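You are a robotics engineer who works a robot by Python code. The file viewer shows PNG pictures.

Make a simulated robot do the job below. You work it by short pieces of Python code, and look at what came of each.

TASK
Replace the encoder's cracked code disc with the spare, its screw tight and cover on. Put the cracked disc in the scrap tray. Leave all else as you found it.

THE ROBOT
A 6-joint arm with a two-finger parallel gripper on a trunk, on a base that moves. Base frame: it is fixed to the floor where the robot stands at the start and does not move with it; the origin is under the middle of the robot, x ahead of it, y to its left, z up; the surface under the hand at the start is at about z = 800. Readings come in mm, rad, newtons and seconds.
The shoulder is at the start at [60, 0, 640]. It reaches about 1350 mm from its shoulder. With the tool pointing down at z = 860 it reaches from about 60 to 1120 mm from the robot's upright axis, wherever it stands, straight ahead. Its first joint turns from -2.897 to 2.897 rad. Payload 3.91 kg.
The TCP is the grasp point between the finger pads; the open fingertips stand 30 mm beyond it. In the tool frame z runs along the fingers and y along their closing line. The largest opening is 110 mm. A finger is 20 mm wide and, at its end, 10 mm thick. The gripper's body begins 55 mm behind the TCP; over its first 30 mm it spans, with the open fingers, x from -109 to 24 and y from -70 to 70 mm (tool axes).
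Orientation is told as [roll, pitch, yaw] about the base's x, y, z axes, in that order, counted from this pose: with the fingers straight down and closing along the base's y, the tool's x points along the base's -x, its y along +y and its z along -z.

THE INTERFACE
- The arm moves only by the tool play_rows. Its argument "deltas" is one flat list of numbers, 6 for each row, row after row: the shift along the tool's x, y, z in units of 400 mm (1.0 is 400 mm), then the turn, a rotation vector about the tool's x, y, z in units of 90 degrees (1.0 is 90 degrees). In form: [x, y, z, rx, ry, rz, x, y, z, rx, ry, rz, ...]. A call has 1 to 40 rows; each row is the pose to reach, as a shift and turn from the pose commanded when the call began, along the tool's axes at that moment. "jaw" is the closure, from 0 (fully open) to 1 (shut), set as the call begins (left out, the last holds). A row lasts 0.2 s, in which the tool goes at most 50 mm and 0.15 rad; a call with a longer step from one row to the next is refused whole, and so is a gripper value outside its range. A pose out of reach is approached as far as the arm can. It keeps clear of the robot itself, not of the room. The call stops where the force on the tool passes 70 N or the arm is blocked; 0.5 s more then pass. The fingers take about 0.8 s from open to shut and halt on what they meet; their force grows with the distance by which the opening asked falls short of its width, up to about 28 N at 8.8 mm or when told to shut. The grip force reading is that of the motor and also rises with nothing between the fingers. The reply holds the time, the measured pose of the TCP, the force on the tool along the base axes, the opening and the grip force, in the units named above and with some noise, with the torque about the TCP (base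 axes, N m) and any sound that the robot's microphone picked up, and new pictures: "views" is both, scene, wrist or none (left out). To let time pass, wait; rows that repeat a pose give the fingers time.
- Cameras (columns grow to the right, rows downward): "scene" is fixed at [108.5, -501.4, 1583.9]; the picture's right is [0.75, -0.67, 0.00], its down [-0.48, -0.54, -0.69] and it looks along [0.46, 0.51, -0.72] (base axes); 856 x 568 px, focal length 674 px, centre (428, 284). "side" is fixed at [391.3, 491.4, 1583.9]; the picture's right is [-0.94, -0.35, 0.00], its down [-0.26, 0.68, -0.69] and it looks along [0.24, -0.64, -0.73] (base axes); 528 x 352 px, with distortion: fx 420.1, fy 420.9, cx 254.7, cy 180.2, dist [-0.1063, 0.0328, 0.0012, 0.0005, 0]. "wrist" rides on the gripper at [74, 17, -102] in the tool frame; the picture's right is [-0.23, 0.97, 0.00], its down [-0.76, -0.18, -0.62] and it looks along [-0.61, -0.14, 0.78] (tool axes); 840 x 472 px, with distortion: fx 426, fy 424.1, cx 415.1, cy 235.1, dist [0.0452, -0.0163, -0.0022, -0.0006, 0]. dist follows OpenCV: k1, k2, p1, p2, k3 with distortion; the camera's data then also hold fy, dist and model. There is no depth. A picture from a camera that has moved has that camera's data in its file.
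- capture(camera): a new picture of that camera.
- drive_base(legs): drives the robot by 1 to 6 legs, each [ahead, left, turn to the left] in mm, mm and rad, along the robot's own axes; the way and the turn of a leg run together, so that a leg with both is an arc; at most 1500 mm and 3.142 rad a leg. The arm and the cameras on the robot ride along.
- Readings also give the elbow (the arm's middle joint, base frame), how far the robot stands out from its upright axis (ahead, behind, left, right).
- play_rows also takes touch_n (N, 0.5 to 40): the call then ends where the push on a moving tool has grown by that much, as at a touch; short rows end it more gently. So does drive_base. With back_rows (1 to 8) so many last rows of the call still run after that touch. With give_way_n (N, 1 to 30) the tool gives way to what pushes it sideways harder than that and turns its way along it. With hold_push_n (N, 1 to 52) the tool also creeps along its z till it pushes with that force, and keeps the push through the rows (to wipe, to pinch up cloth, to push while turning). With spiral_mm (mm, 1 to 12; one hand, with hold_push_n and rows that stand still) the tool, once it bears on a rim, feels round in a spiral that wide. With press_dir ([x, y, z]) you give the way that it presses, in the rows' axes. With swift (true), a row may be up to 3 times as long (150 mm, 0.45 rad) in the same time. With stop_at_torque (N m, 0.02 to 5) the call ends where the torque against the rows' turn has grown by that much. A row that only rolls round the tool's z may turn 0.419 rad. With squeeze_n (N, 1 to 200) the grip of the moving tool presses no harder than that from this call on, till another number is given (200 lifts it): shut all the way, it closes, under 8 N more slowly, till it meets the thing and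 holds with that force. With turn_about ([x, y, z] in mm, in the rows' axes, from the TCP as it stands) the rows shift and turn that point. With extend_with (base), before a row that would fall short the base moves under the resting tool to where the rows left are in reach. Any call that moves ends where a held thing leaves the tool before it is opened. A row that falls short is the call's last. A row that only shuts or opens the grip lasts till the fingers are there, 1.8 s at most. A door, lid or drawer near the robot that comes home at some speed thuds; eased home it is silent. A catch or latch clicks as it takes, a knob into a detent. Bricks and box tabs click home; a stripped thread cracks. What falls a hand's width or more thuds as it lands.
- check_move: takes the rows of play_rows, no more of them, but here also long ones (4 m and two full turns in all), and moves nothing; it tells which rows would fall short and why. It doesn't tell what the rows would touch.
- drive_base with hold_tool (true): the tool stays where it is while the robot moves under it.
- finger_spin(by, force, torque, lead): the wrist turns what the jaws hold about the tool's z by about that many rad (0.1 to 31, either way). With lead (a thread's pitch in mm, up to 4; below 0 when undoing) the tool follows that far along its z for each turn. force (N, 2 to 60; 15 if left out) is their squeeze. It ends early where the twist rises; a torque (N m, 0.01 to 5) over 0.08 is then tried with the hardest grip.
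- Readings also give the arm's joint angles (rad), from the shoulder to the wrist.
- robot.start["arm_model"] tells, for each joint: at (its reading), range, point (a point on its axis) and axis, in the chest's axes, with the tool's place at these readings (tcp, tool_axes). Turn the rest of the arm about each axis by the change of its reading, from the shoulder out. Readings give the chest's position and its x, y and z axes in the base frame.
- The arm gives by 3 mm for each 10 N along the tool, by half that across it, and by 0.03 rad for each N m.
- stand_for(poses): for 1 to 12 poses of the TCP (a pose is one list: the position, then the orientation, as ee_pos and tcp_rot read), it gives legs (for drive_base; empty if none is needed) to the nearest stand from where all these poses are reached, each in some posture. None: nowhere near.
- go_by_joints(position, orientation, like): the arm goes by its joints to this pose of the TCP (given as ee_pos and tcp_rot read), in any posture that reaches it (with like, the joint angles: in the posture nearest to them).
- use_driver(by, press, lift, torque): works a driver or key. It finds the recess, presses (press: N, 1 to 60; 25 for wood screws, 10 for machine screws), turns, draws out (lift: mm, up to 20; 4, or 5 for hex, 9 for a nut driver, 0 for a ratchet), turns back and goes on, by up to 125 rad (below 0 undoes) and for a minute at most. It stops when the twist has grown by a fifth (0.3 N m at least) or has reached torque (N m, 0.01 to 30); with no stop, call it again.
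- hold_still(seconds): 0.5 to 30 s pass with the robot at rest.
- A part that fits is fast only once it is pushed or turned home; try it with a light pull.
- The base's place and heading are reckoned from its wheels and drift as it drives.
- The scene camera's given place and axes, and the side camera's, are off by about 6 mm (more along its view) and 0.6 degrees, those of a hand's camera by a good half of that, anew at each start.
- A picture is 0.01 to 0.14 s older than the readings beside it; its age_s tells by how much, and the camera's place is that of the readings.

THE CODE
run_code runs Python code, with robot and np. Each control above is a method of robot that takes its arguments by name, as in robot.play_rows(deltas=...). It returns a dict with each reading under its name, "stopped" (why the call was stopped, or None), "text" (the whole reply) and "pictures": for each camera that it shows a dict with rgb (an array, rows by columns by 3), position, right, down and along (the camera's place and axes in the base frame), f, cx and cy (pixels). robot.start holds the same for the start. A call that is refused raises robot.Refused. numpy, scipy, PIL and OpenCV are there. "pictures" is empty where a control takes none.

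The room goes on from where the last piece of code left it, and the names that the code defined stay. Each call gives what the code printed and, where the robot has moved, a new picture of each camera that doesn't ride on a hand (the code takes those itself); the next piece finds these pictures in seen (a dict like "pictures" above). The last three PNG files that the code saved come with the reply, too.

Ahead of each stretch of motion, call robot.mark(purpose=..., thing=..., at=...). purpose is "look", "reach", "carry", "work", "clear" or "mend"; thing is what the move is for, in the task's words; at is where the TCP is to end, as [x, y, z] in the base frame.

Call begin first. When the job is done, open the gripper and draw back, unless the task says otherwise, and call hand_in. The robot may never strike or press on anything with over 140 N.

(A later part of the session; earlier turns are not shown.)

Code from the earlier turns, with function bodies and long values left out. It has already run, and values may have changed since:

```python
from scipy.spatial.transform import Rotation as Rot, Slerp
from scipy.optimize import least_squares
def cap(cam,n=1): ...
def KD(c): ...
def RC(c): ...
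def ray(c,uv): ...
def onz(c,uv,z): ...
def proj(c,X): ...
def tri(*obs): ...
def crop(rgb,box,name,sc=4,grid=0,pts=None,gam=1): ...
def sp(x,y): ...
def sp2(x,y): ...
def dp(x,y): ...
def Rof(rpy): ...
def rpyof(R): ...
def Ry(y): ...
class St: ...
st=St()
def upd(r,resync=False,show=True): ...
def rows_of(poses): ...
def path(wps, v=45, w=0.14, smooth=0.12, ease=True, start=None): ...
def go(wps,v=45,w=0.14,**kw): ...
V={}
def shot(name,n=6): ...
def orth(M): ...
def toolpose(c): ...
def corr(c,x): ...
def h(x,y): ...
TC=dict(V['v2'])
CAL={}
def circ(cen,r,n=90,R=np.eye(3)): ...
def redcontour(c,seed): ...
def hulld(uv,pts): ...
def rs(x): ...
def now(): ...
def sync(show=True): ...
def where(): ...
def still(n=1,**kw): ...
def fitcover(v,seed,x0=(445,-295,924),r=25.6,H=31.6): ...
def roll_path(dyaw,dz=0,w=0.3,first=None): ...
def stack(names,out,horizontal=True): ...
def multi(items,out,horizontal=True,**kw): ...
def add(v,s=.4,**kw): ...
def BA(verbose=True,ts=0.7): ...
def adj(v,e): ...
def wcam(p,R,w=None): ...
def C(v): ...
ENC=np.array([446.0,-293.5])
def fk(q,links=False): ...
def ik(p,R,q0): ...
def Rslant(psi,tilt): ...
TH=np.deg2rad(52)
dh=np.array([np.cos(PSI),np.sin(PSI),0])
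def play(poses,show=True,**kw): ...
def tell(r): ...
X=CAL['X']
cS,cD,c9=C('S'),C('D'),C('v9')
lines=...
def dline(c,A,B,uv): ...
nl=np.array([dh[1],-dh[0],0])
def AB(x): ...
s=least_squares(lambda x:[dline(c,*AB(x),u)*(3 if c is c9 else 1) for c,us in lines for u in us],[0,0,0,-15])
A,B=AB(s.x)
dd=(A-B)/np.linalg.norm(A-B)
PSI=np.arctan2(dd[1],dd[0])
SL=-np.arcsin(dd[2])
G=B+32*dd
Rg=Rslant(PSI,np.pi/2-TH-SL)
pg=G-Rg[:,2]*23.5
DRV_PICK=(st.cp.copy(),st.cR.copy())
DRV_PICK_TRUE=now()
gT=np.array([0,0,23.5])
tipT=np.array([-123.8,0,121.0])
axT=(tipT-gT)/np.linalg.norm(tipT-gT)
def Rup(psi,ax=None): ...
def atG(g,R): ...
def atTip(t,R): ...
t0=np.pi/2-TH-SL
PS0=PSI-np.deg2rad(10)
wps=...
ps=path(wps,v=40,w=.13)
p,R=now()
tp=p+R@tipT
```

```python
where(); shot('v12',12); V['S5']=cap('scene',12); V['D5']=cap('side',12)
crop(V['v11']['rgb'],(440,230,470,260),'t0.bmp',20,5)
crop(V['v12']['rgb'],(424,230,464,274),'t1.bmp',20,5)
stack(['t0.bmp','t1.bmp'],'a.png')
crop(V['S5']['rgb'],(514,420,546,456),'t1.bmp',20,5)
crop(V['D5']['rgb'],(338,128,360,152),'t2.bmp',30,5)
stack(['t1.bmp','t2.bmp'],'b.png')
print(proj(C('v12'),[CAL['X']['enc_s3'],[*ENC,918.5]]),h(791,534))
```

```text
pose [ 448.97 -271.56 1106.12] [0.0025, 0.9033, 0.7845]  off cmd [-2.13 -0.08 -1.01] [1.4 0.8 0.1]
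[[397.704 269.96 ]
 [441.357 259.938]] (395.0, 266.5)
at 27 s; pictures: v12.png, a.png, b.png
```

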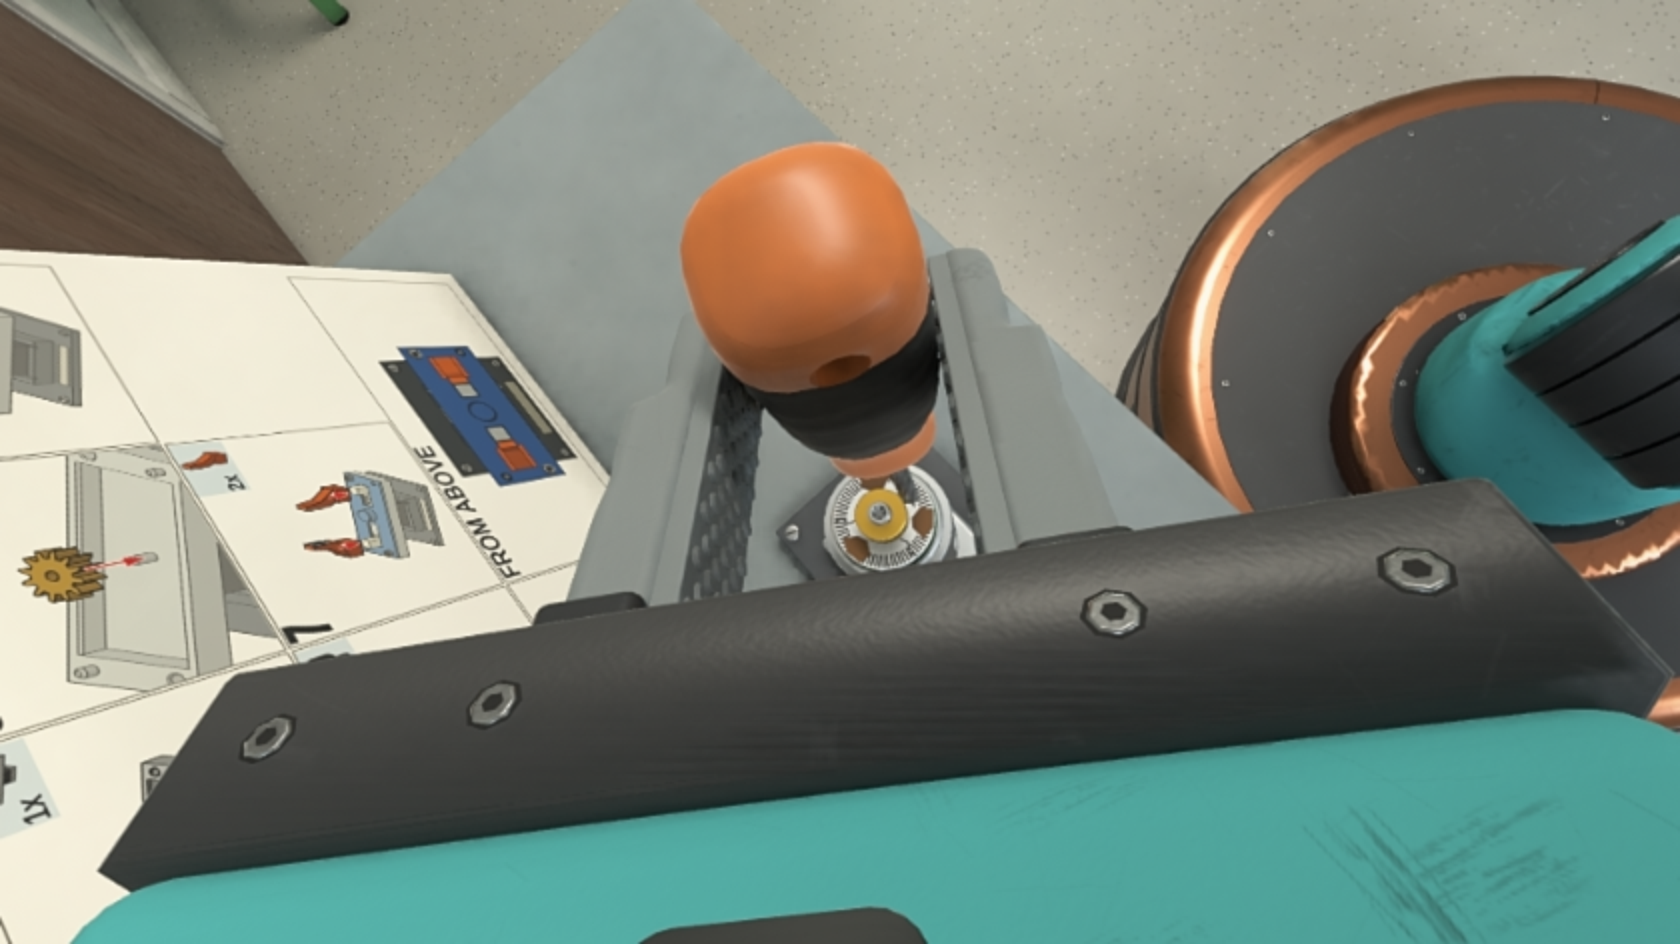

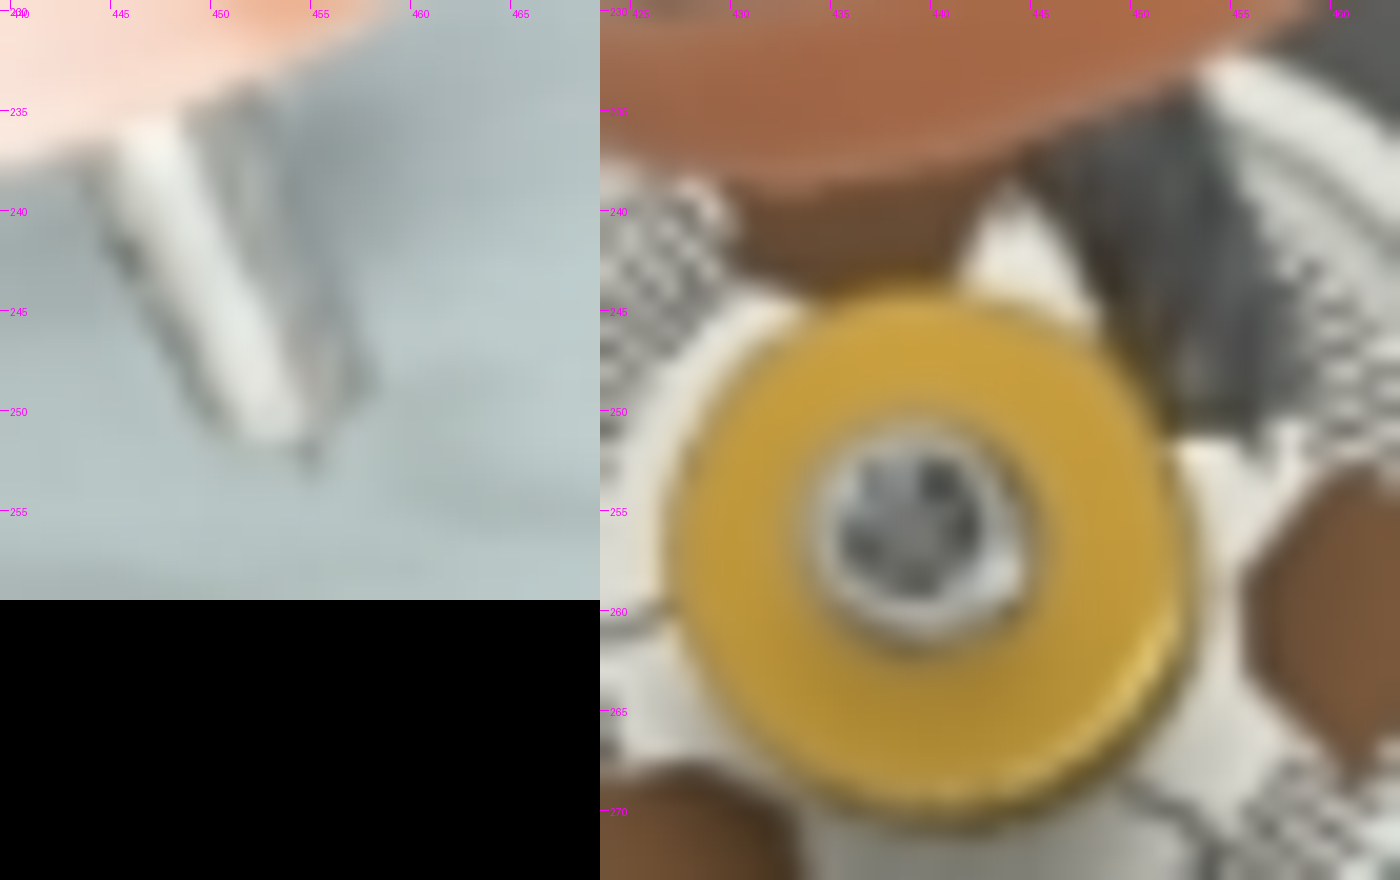

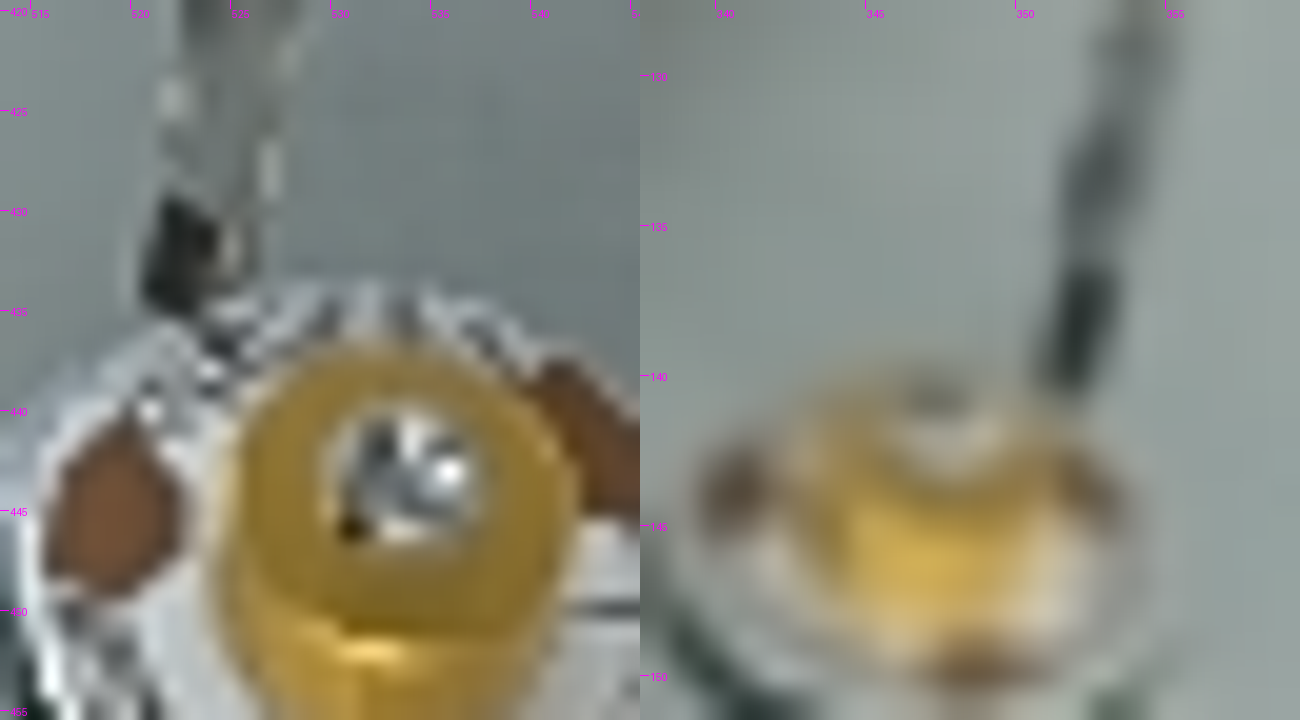

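```python
SCR=np.array([*ENC,918.5])
def reltri(ref,obs):
    # obs: camera, pixel of the reference, pixel of the point, weight
    def f(x): return np.concatenate([((proj(c,x)-proj(c,ref))[0]-(np.array(b)-a))*w for c,a,b,w in obs])
    s=least_squares(f,ref+[0,0,5]); return s.x-ref,s.fun
TIPPX=(455.7,250.6)
d,r=reltri(SCR,[(C('v12'),(439.1,255.6),TIPPX,1.5),(C('S5'),(533.7,442.4),(522.8,436.2),1),(C('D5'),(347.6,141.2),(351.6,140.6),1)]); print(d,r)
p,R=now(); t=corr(TC,CAL['w']); o,dr=ray(t,TIPPX); tipT=o+dr*((tipT-o)@dr); print(tipT)
axT=(tipT-gT)/np.linalg.norm(tipT-gT); print('axis',R@axT)
tgt=st.cp-d+[0,0,3.0]
robot.mark(purpose='carry',thing="screwdriver",at=[float(x) for x in tgt])
go([(tgt,st.cR)],v=8); where(); shot('v13',12); V['S6']=cap('scene',12); V['D6']=cap('side',12)
crop(V['v13']['rgb'],(436,228,476,272),'t0.bmp',16,5,pts=[TIPPX])
crop(V['S6']['rgb'],(518,420,548,460),'t1.bmp',16,5)
crop(V['D6']['rgb'],(338,128,358,152),'t2.bmp',24,5)
stack(['t0.bmp','t1.bmp','t2.bmp'],'b.png')
import os; os.remove('v13.png')
```

```text
[-9.072  9.667 11.561] [-0.067 -0.135 -0.072 -0.179 -0.32   0.364]
[-122.76    -1.295  121.807]
axis [-0.001 -0.01  -1.   ]
time: 27.8 | ee_pos: [459.3, -281.3, 1096.5] | tcp_rot: [0.006, 0.901, 0.787] | wrist_force: [0.2, 0.7, -1.1] | moment: [0.03, 0.0, -0.01] | gripper_width: 32.8 | finger_force: 27.6 | joint angles: [0.318, -0.096, 0.0, 1.765, -0.819, 1.869, -1.189] | joints allow a turn about the tool's z of: [3.84, -1.396]
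pose [ 459.21 -281.89 1097.34] [0.0048, 0.9018, 0.7846]  off cmd [-0.95 -0.74 -1.22] [ 3.4  0.8 -1.5]
at 28 s; pictures: scene, side, b.png
```

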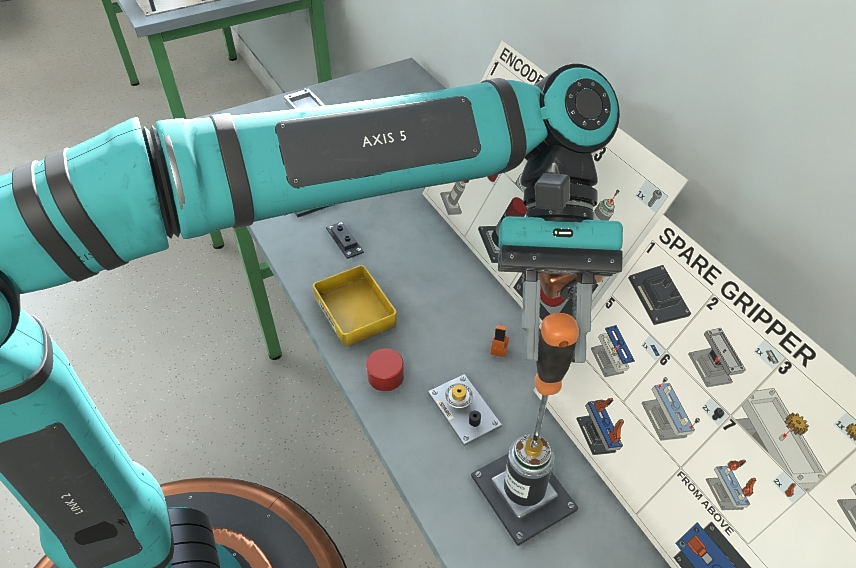

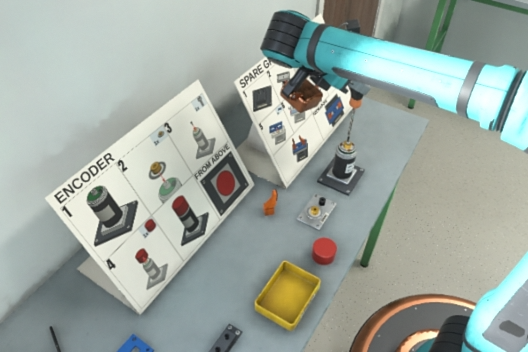

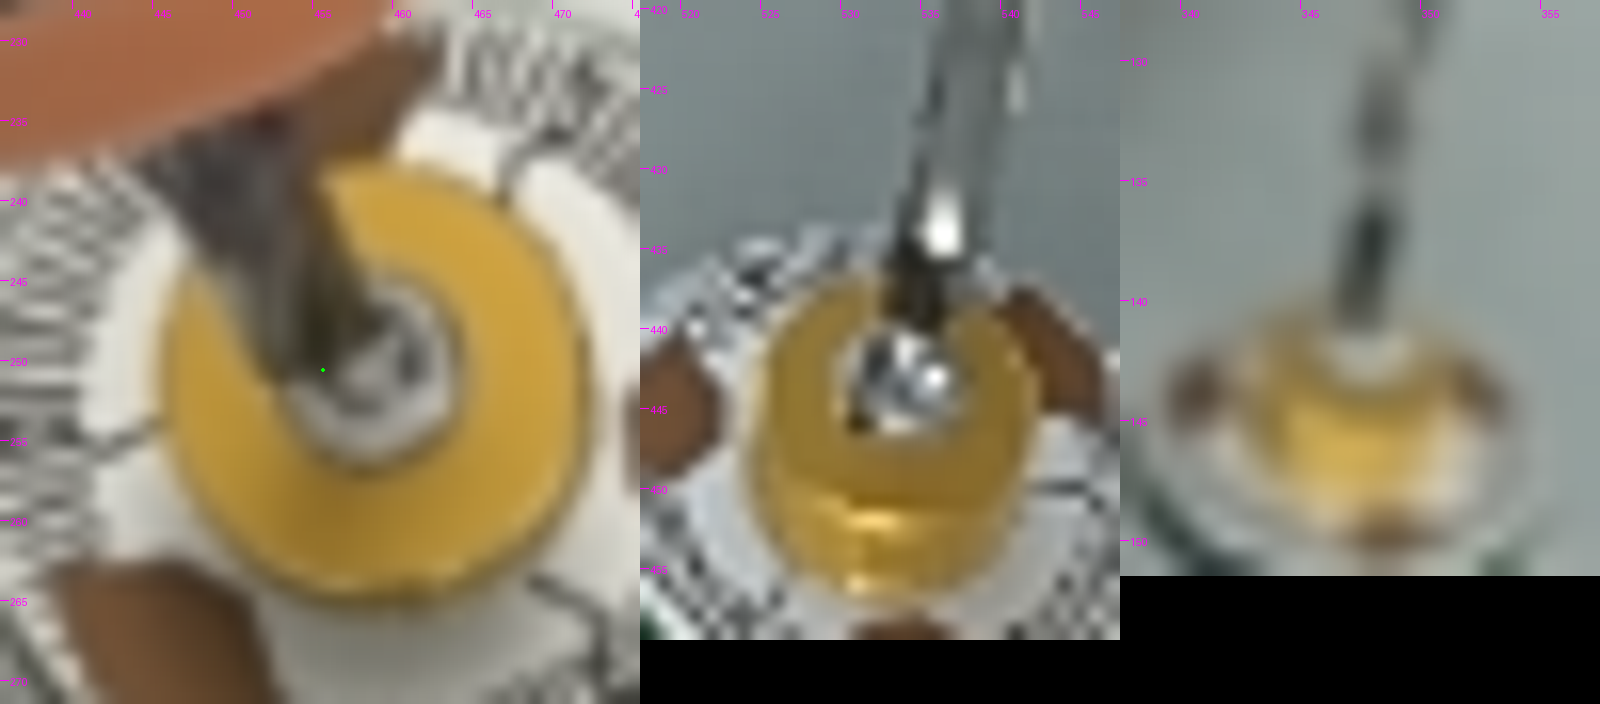

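```python
d,r=reltri(SCR,[(C('v13'),(458.3,250.0),TIPPX,1.5),(C('S6'),(533.7,442.4),(534.7,440.7),1),(C('D6'),(347.6,141.2),(347.2,141.0),.5)]); print(d,r)
def look3(n,box=(436,228,476,272)):
    shot('v'+n,12); V['S'+n]=cap('scene',12); V['D'+n]=cap('side',12); os.remove('v'+n+'.png')
    crop(V['v'+n]['rgb'],box,'t0.bmp',16,5,pts=[TIPPX])
    crop(V['S'+n]['rgb'],(518,420,548,460),'t1.bmp',16,5)
    crop(V['D'+n]['rgb'],(338,128,358,152),'t2.bmp',24,5)
    stack(['t0.bmp','t1.bmp','t2.bmp'],'l'+n+'.png')
b=st.cp-np.array([d[0],d[1],0])*0.9
robot.mark(purpose='work',thing="screw",at=[float(x) for x in b-[0,0,6]])
play([(b-[0,0,z],st.cR) for z in(.5,1.5,2.5,3.5,4.5,5.5,6.5,7.5,8.5,9.5)],touch_n=5); p,R=where(); print(p+R@tipT); look3('14')
```

```text
[ 1.561 -0.728  2.461] [ 0.335  0.031  0.688  0.156 -0.008 -0.454]
time: 30.2 | ee_pos: [459.2, -280.3, 1092.0] | tcp_rot: [0.007, 0.91, 0.787] | wrist_force: [0.8, 0.3, 0.9] | moment: [-0.03, 0.08, -0.02] | gripper_width: 32.8 | finger_force: 28.1 | joint angles: [0.314, -0.098, 0.0, 1.778, -0.822, 1.866, -1.18] | joints allow a turn about the tool's z of: [3.84, -1.396] | stopped in row 10: the force on the tool changed by as much as was asked; the commanded pose now lies on the row's line, as far along as the tool got
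pose [ 458.47 -281.28 1092.68] [0.0032, 0.911, 0.7849]  off cmd [-0.29 -0.79 -1.24] [-3.7  6.5  0. ]
[ 444.263 -296.761  921.016]
at 30 s; pictures: scene, side, l14.png
```

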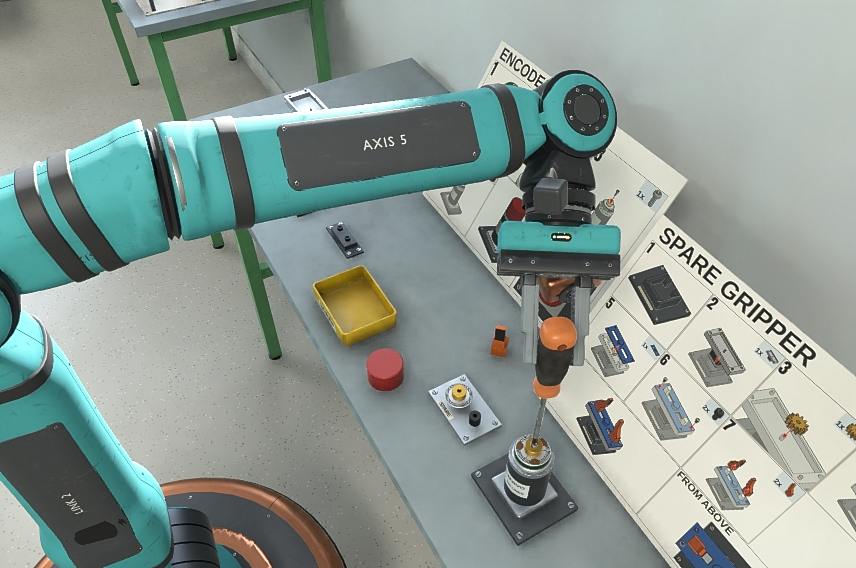

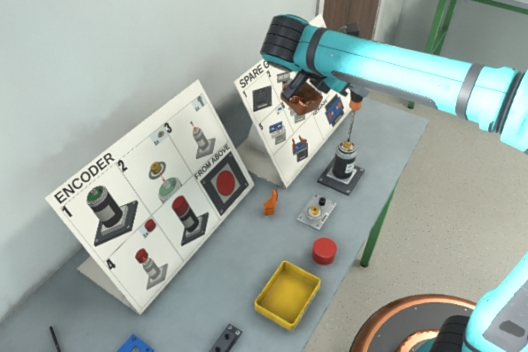

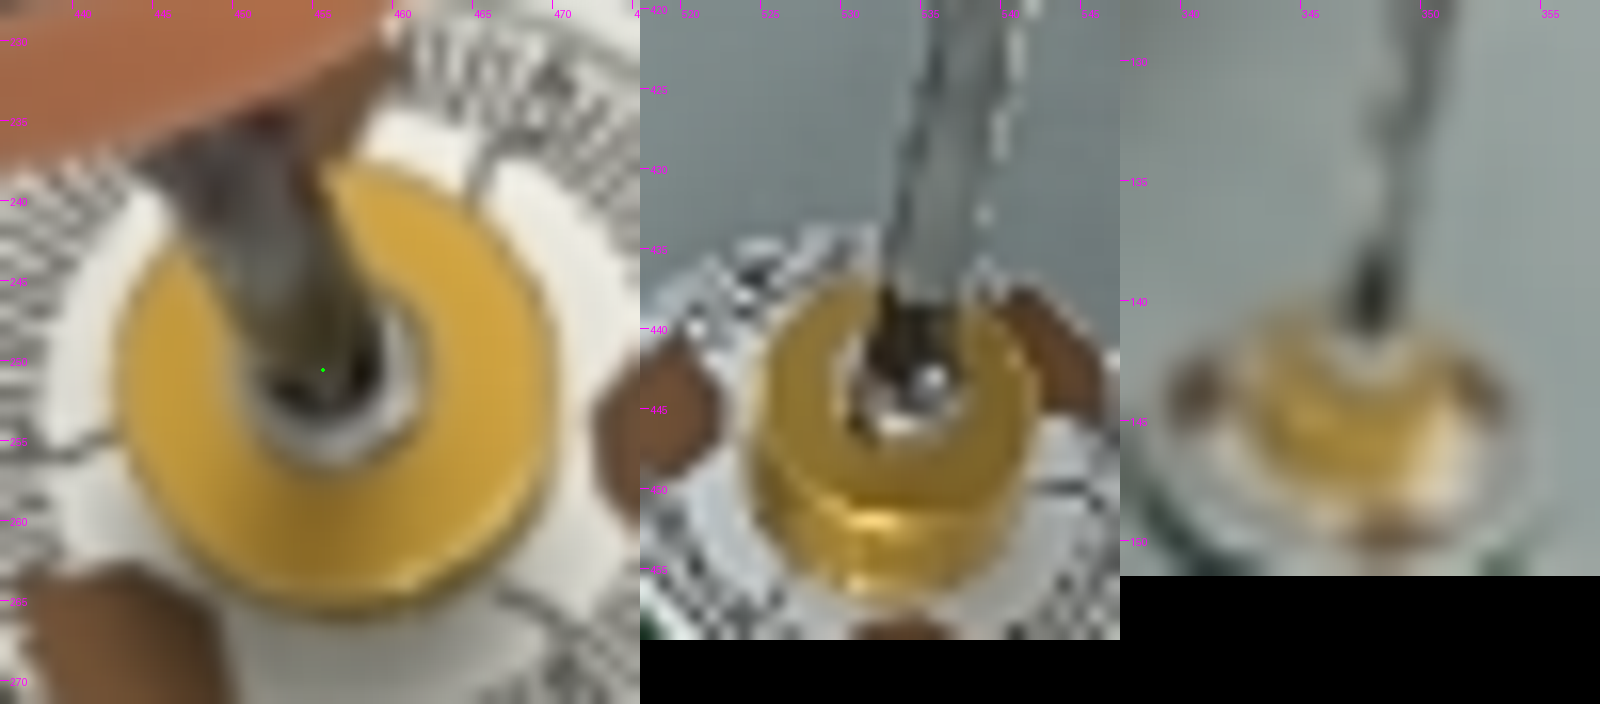

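```python
def orbit(ang,w,dz=0,lead=1):
    n=int(np.ceil(abs(ang)/w)); tp=st.cp+st.cR@tipT; out=[(st.cp,st.cR)]*lead
    for s in np.arange(1,n+1)/n:
        out.append(atTip(tp+[0,0,dz*s],Rot.from_euler('z',ang*s).as_matrix()@st.cR))
    return out
def screwstate():
    p,R=now(); Fv=np.array(st.r['wrist_force']);M=np.array(st.r['moment']); Mt=M-np.cross(R@tipT/1000,Fv)
    print('tip',(p+R@tipT).round(2),'cmd tip',(st.cp+st.cR@tipT).round(2),'yaw',round(rpyof(R)[2],3),round(rpyof(st.cR)[2],3),'F',Fv,'M tip',Mt.round(3))
screwstate()
play(orbit(0.6,0.04,lead=3),hold_push_n=10,press_dir=[float(x) for x in axT],stop_at_torque=0.15); screwstate(); look3('15')
```

```text
tip [ 444.26 -296.76  921.02] cmd tip [ 445.67 -295.33  922.11] yaw 0.785 0.782 F [0.8 0.3 0.9] M tip [-0.068  0.205 -0.028]
time: 34.2 | ee_pos: [448.9, -275.2, 1090.3] | tcp_rot: [-0.013, 0.914, 1.372] | wrist_force: [0.9, -0.1, 9.0] | moment: [-0.23, -0.2, 0.01] | gripper_width: 32.8 | finger_force: 28.3 | joint angles: [0.269, -0.276, 0.0, 1.941, -0.92, 1.445, -1.538] | joints allow a turn about the tool's z of: [4.538, -1.396]
tip [ 446.37 -296.14  919.85] cmd tip [ 445.67 -295.33  922.11] yaw 1.37 1.382 F [ 0.9 -0.1  9. ] M tip [-0.019 -0.059 -0.01 ]
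at 34 s; pictures: scene, side, l15.png
```

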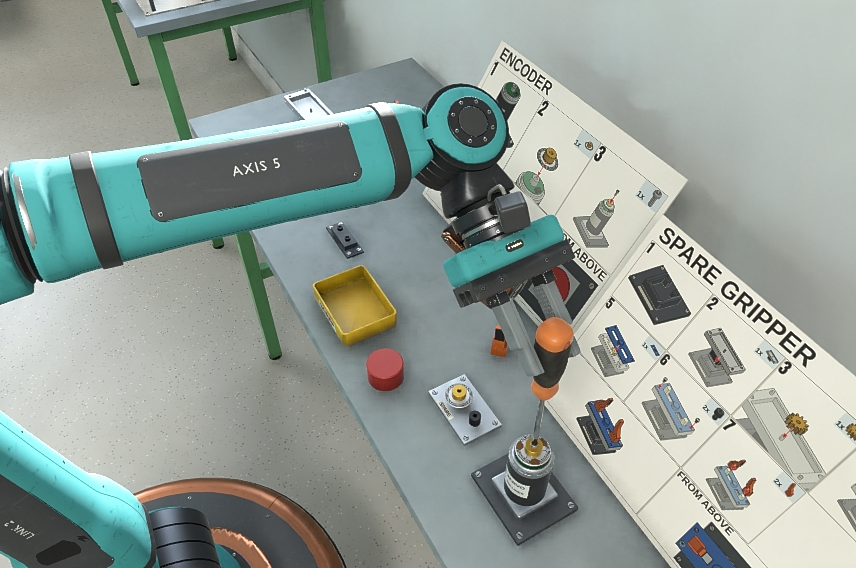

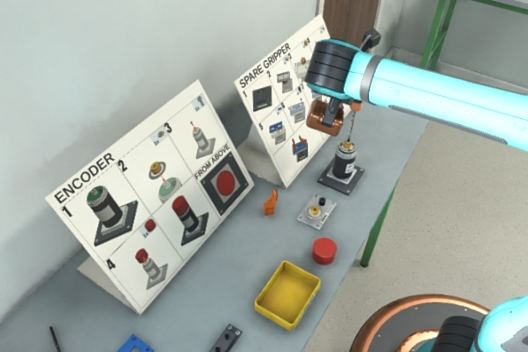

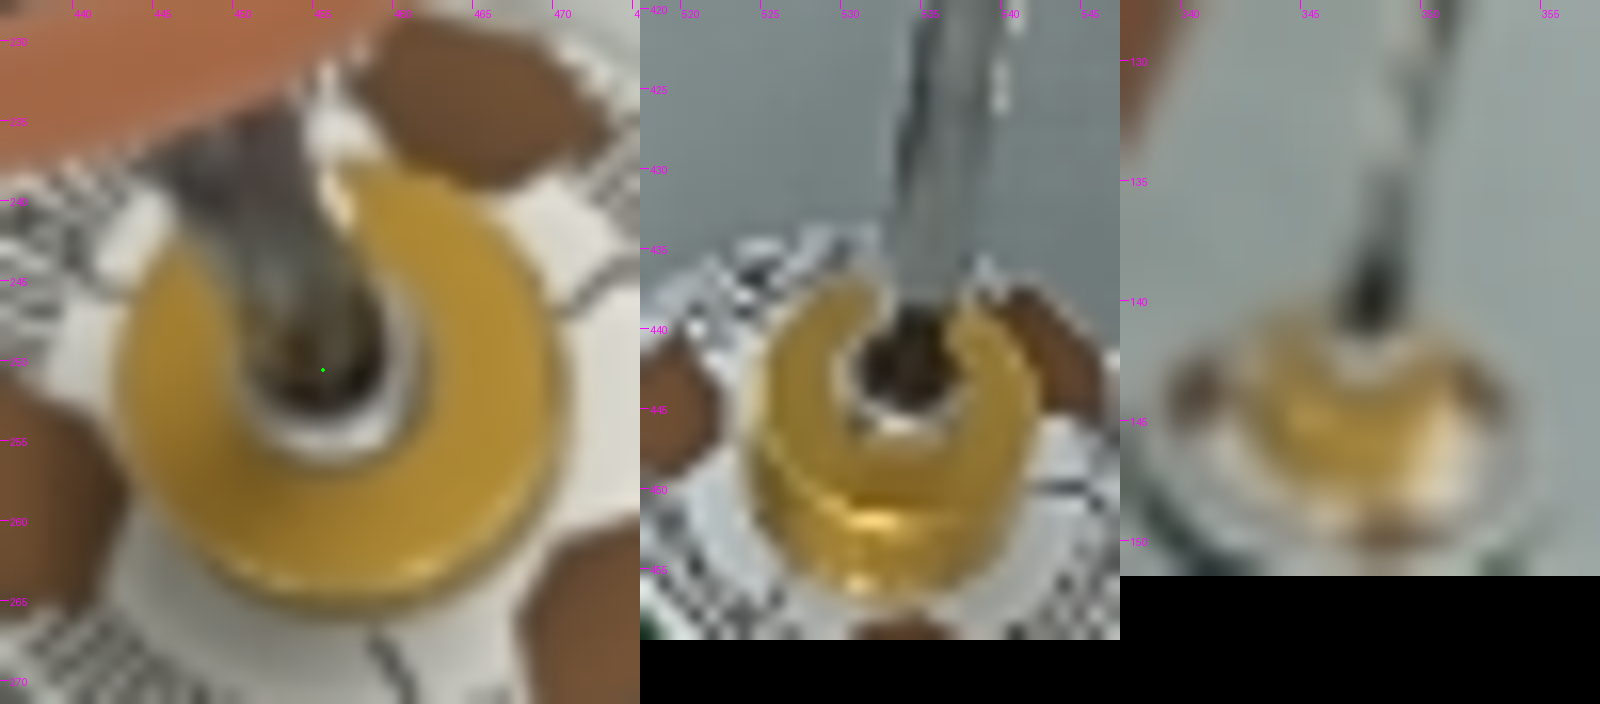

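```python
ps=orbit(0.9,0.04,lead=0); print(robot.check_move(deltas=rows_of(ps))['text'])
play(ps,hold_push_n=10,press_dir=[float(x) for x in axT],stop_at_torque=0.12); screwstate(); look3('16')
```

```text
every row is in reach
time: 39.3 | ee_pos: [430.3, -278.9, 1091.5] | tcp_rot: [-0.017, 0.923, 2.269] | wrist_force: [2.4, 0.6, 11.9] | moment: [-0.15, -0.59, 0.05] | gripper_width: 32.8 | finger_force: 28.1 | joint angles: [0.541, -0.497, 0.0, 2.093, -0.393, 0.684, -2.627] | joints allow a turn about the tool's z of: [5.585, -0.349]
tip [ 447.4  -295.31  919.46] cmd tip [ 445.67 -295.33  922.11] yaw 2.269 2.282 F [ 2.4  0.6 11.9] M tip [-0.071  0.026  0.003]
at 39 s; pictures: scene, side, l16.png
```

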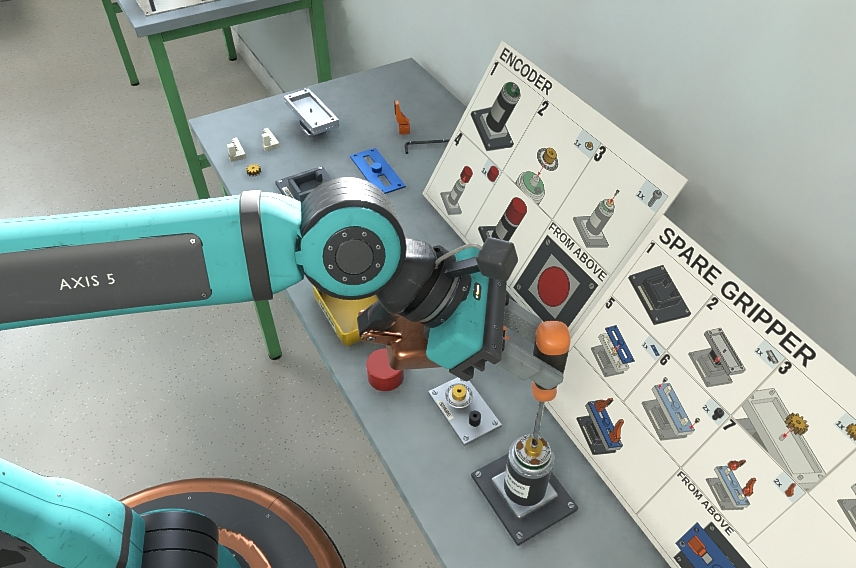

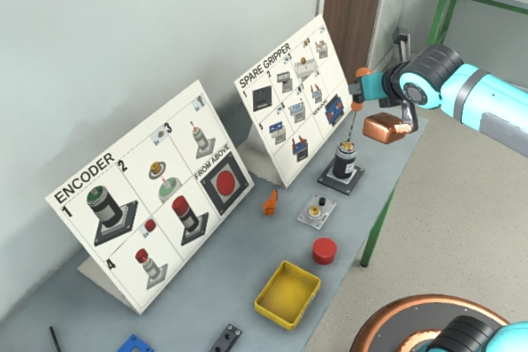

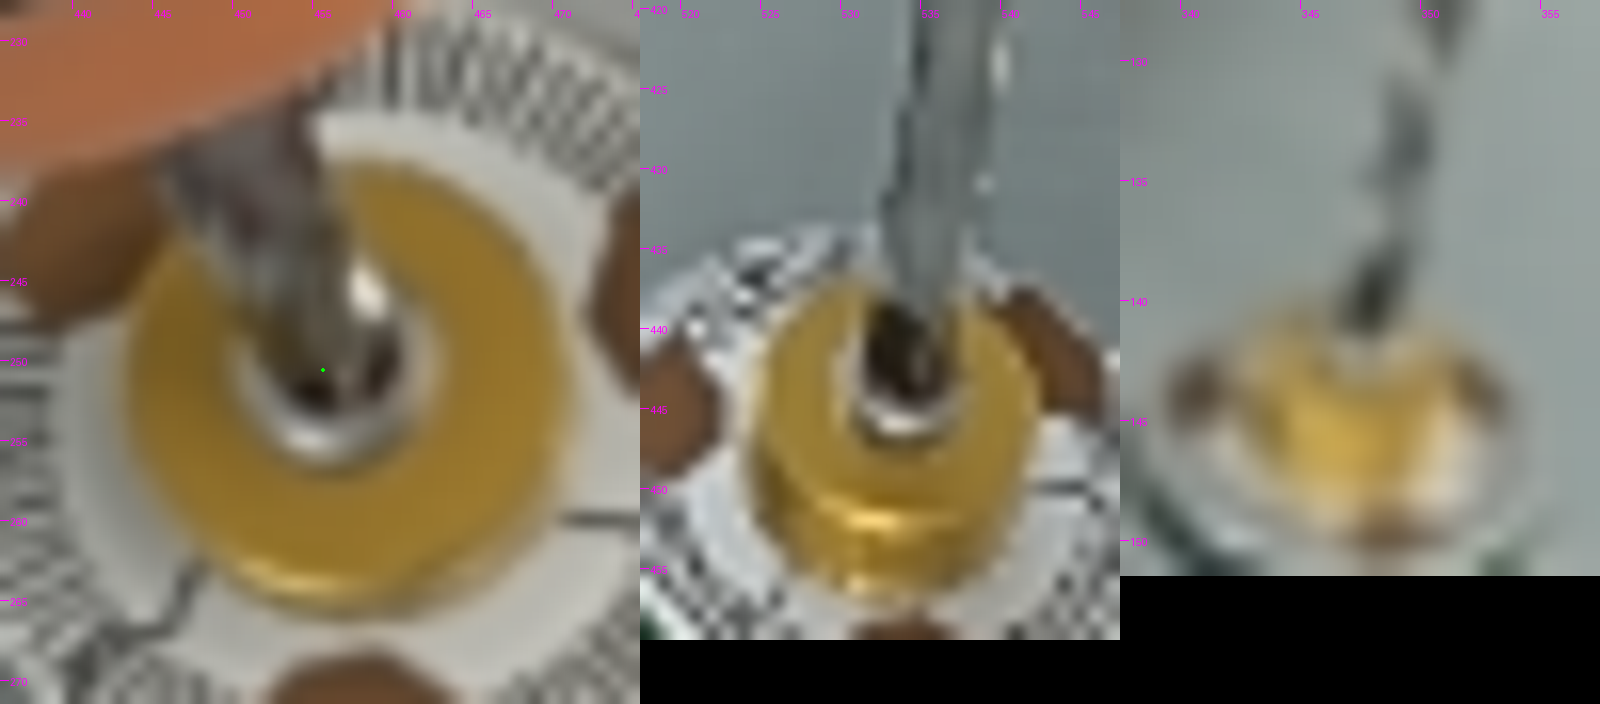

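```python
tp=st.cp+st.cR@tipT
# the push has crept the commanded pose down by about 3.5 mm
st.cp=st.cp-[0,0,3.5]
w2=(V['v12']['cp'],V['v12']['cR'])
robot.mark(purpose='clear',thing="screwdriver",at=[float(x) for x in w2[0]])
ps=path([(st.cp+[0,0,12],st.cR)],v=6,ease=False); ps+=path([w2],start=ps[-1])
play(ps); where(); shot('v17',12); V['S17']=cap('scene',16); os.remove('v17.png')
multi([(V['v12']['rgb'],(424,240,456,272),20),(V['v17']['rgb'],(424,240,456,272),20)],'a.png',grid=5)
multi([(V[k]['rgb'],(524,434,544,454),24) for k in('S4','S5','S17')],'b.png',grid=5)
```

```text
time: 42.7 | ee_pos: [451.1, -271.5, 1103.4] | tcp_rot: [0.006, 0.906, 0.781] | wrist_force: [0.3, 0.0, -0.7] | moment: [0.01, 0.02, -0.01] | gripper_width: 32.8 | finger_force: 28.1 | joint angles: [0.305, -0.115, 0.0, 1.773, -0.82, 1.89, -1.187] | joints allow a turn about the tool's z of: [3.665, -1.396]
pose [ 450.39 -272.1  1104.19] [0.005, 0.9061, 0.781]  off cmd [-0.7  -0.62 -2.94] [ 0.5  3.9 -5.3]
at 43 s; pictures: scene, side, a.png, b.png
```

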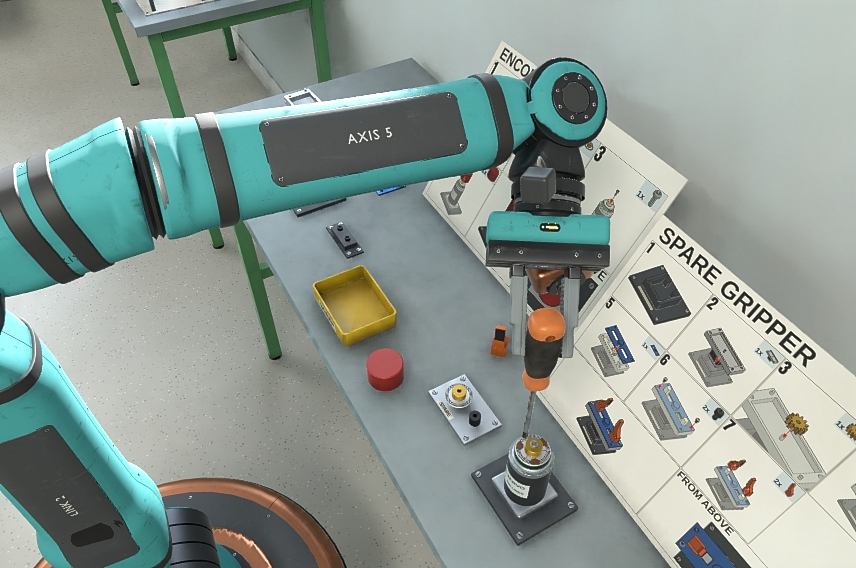

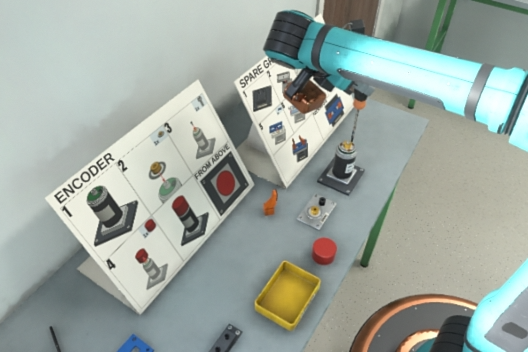

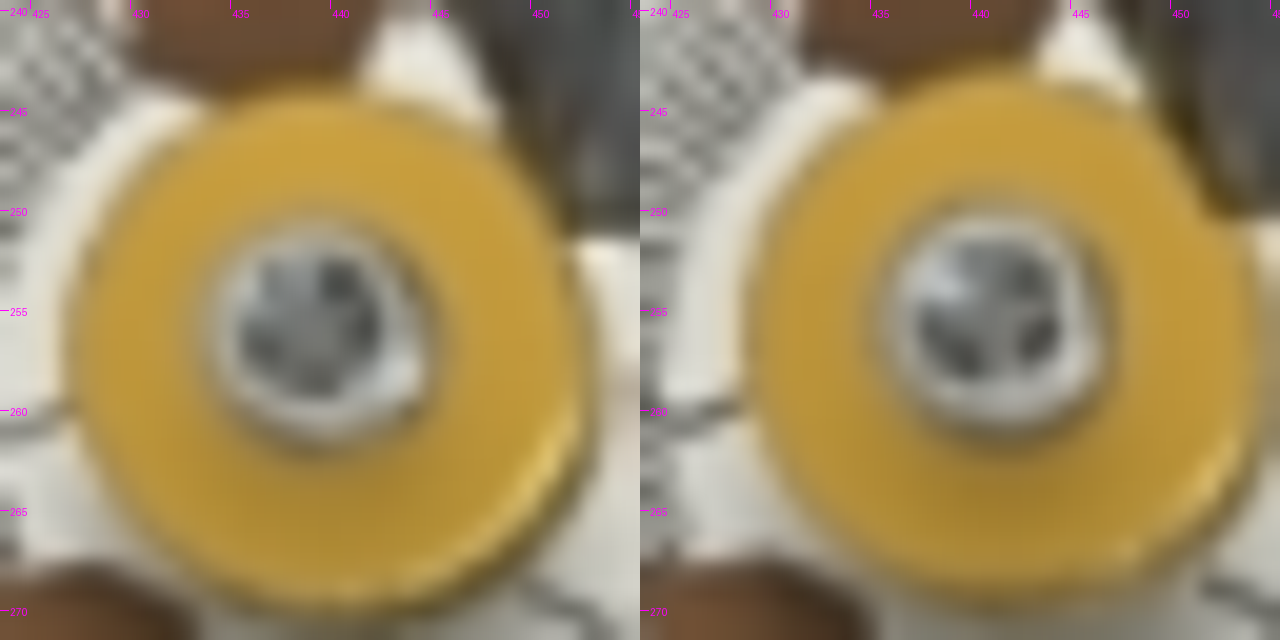

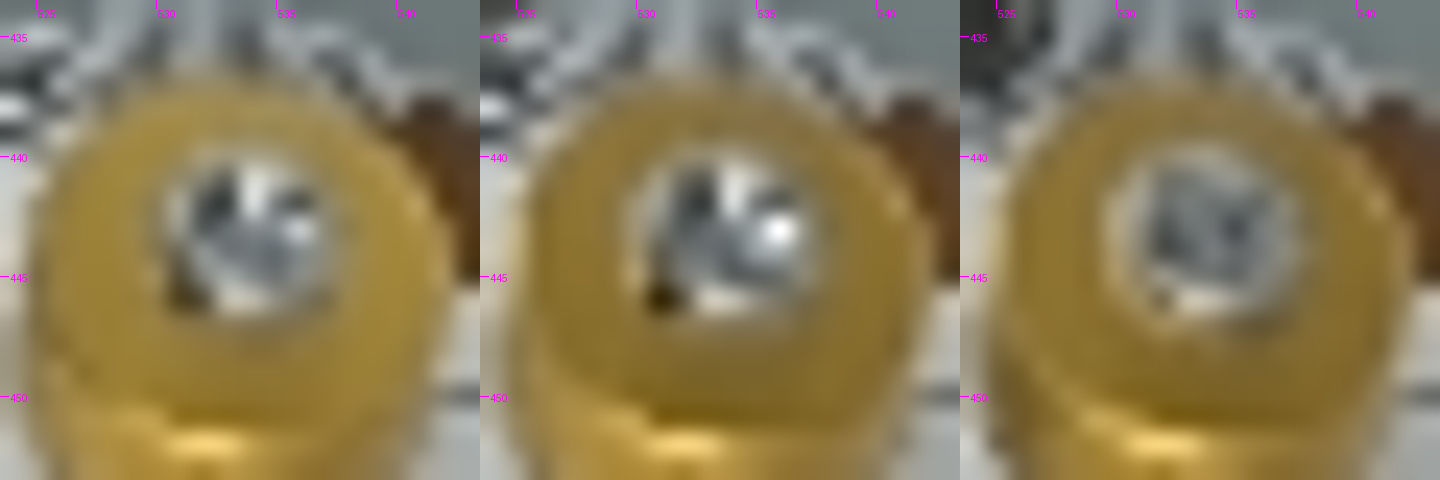

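```python
st.cp=st.cp-[0,0,1.9]
def lay_driver():
    robot.mark(purpose='carry',thing="screwdriver",at=[float(x) for x in DRV_PICK[0]])
    wps=[atG([490,-190,1095],Rslant(PSI-.1,t0-1.13)),atG([540,-60,990],Rslant(PSI,t0-.52)),atG(G+[0,0,50],Rg),(DRV_PICK[0]+[0,0,7],Rg)]
    ps=path(wps,v=40,w=.13); print(np.array([p+R@tipT for p,R in ps[:4]]).round())
    play(ps); where()
    play([(st.cp-[0,0,z],st.cR) for z in(2,4,5,6,7,8,9)],touch_n=2.5); where()
lay_driver(); print(DRV_PICK_TRUE[0]); shot('v18')
```

```text
[[ 453. -263.  934.]
 [ 484. -218.  938.]
 [ 513. -172.  943.]
 [ 538. -128.  940.]]
time: 45.9 | ee_pos: [552.3, -22.0, 838.9] | tcp_rot: [0.01, -0.6, 0.951] | wrist_force: [0.1, -0.6, 0.0] | moment: [-0.05, 0.03, -0.01] | gripper_width: 32.6 | finger_force: 28.0 | joint angles: [0.269, -0.182, 0.0, 2.251, 0.7, 0.979, -1.6] | joints allow a turn about the tool's z of: [4.538, -1.396]
pose [553.69 -21.05 839.47] [0.0088, -0.6022, 0.9522]  off cmd [-1.76  3.23 -0.3 ] [3.3 6.6 0.3]
time: 47.7 | ee_pos: [554.1, -23.7, 833.4] | tcp_rot: [0.008, -0.602, 0.952] | wrist_force: [0.4, -0.6, 1.2] | moment: [0.0, 0.0, -0.01] | gripper_width: 32.6 | finger_force: 27.5 | joint angles: [0.271, -0.173, 0.0, 2.257, 0.707, 0.969, -1.613] | joints allow a turn about the tool's z of: [4.538, -1.396] | stopped in row 7: the force on the tool changed by as much as was asked; the commanded pose now lies on the row's line, as far along as the tool got
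pose [554.83 -23.27 833.88] [0.0094, -0.6024, 0.9502]  off cmd [-0.63  1.01 -0.29] [ 3.7  6.9 -1.4]
[554.927 -24.238 832.918]
at 48 s; pictures: scene, side, v18.png
```

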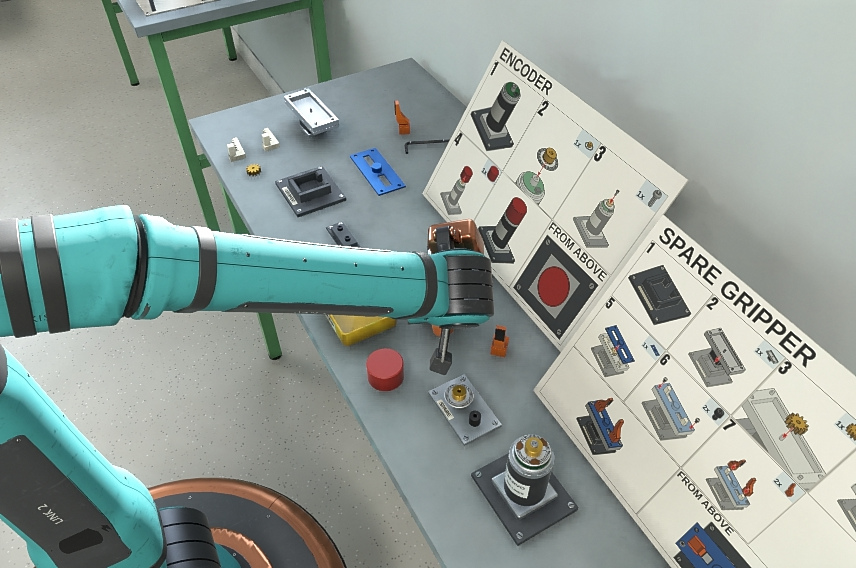

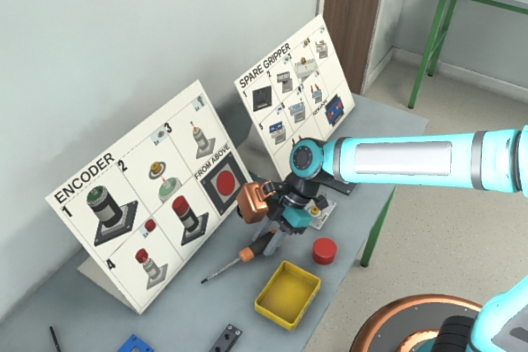

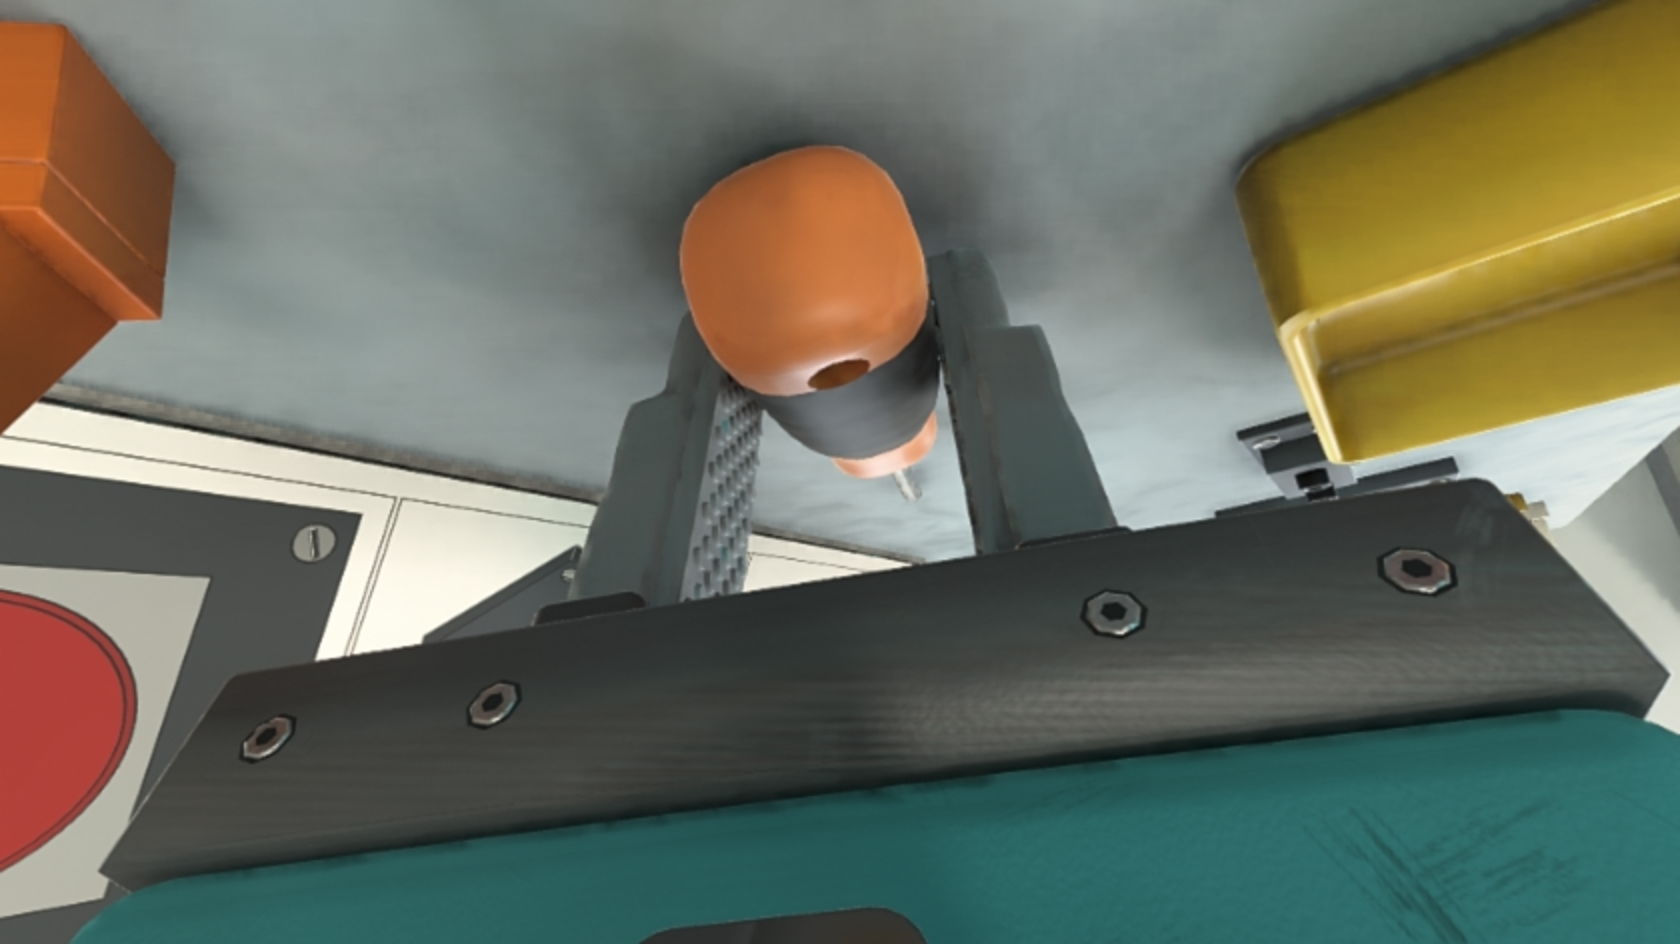

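```python
robot.mark(purpose='clear',thing="screwdriver",at=[float(x) for x in st.cp+[0,0,50]])
still(1,jaw=1-48/110); shot('v19'); os.remove('v19.png'); DRV_LAID=(st.cp.copy(),st.cR.copy(),now())
YW=0.0
robot.mark(purpose='reach',thing="screw",at=[*ENC,946])
go([(st.cp+[0,0,60],Rg),([510,-130,975],Rslant(.5,.25)),([455,-270,980],Ry(YW+.05)),([*ENC,964],Ry(YW))]); where(); shot('v20',10)
```

```text
time: 48.3 | ee_pos: [556.2, -23.1, 834.1] | tcp_rot: [0.01, -0.602, 0.952] | wrist_force: [0.5, 0.0, 0.2] | mean force: [-0.14, -0.42, 0.42] | moment: [0.02, -0.03, 0.0] | gripper_width: 47.5 | finger_force: 0.1 | joint angles: [0.271, -0.173, 0.0, 2.257, 0.707, 0.969, -1.611] | joints allow a turn about the tool's z of: [4.538, -1.396]
time: 51.1 | ee_pos: [444.5, -291.9, 961.4] | tcp_rot: [0.007, -0.001, -0.001] | wrist_force: [-0.4, 0.1, 1.1] | moment: [-0.01, -0.01, -0.07] | gripper_width: 47.5 | finger_force: 0.1 | joint angles: [0.654, -0.187, 0.0, 1.957, 0.005, 1.374, -0.653] | joints allow a turn about the tool's z of: [3.665, -2.269]
pose [ 444.75 -293.    961.02] [0.0073, -0.0005, -0.0035]  off cmd [-1.25  0.5  -2.98] [ 7.3 -0.5 -3.5]
at 51 s; pictures: scene, side, v20.png
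```

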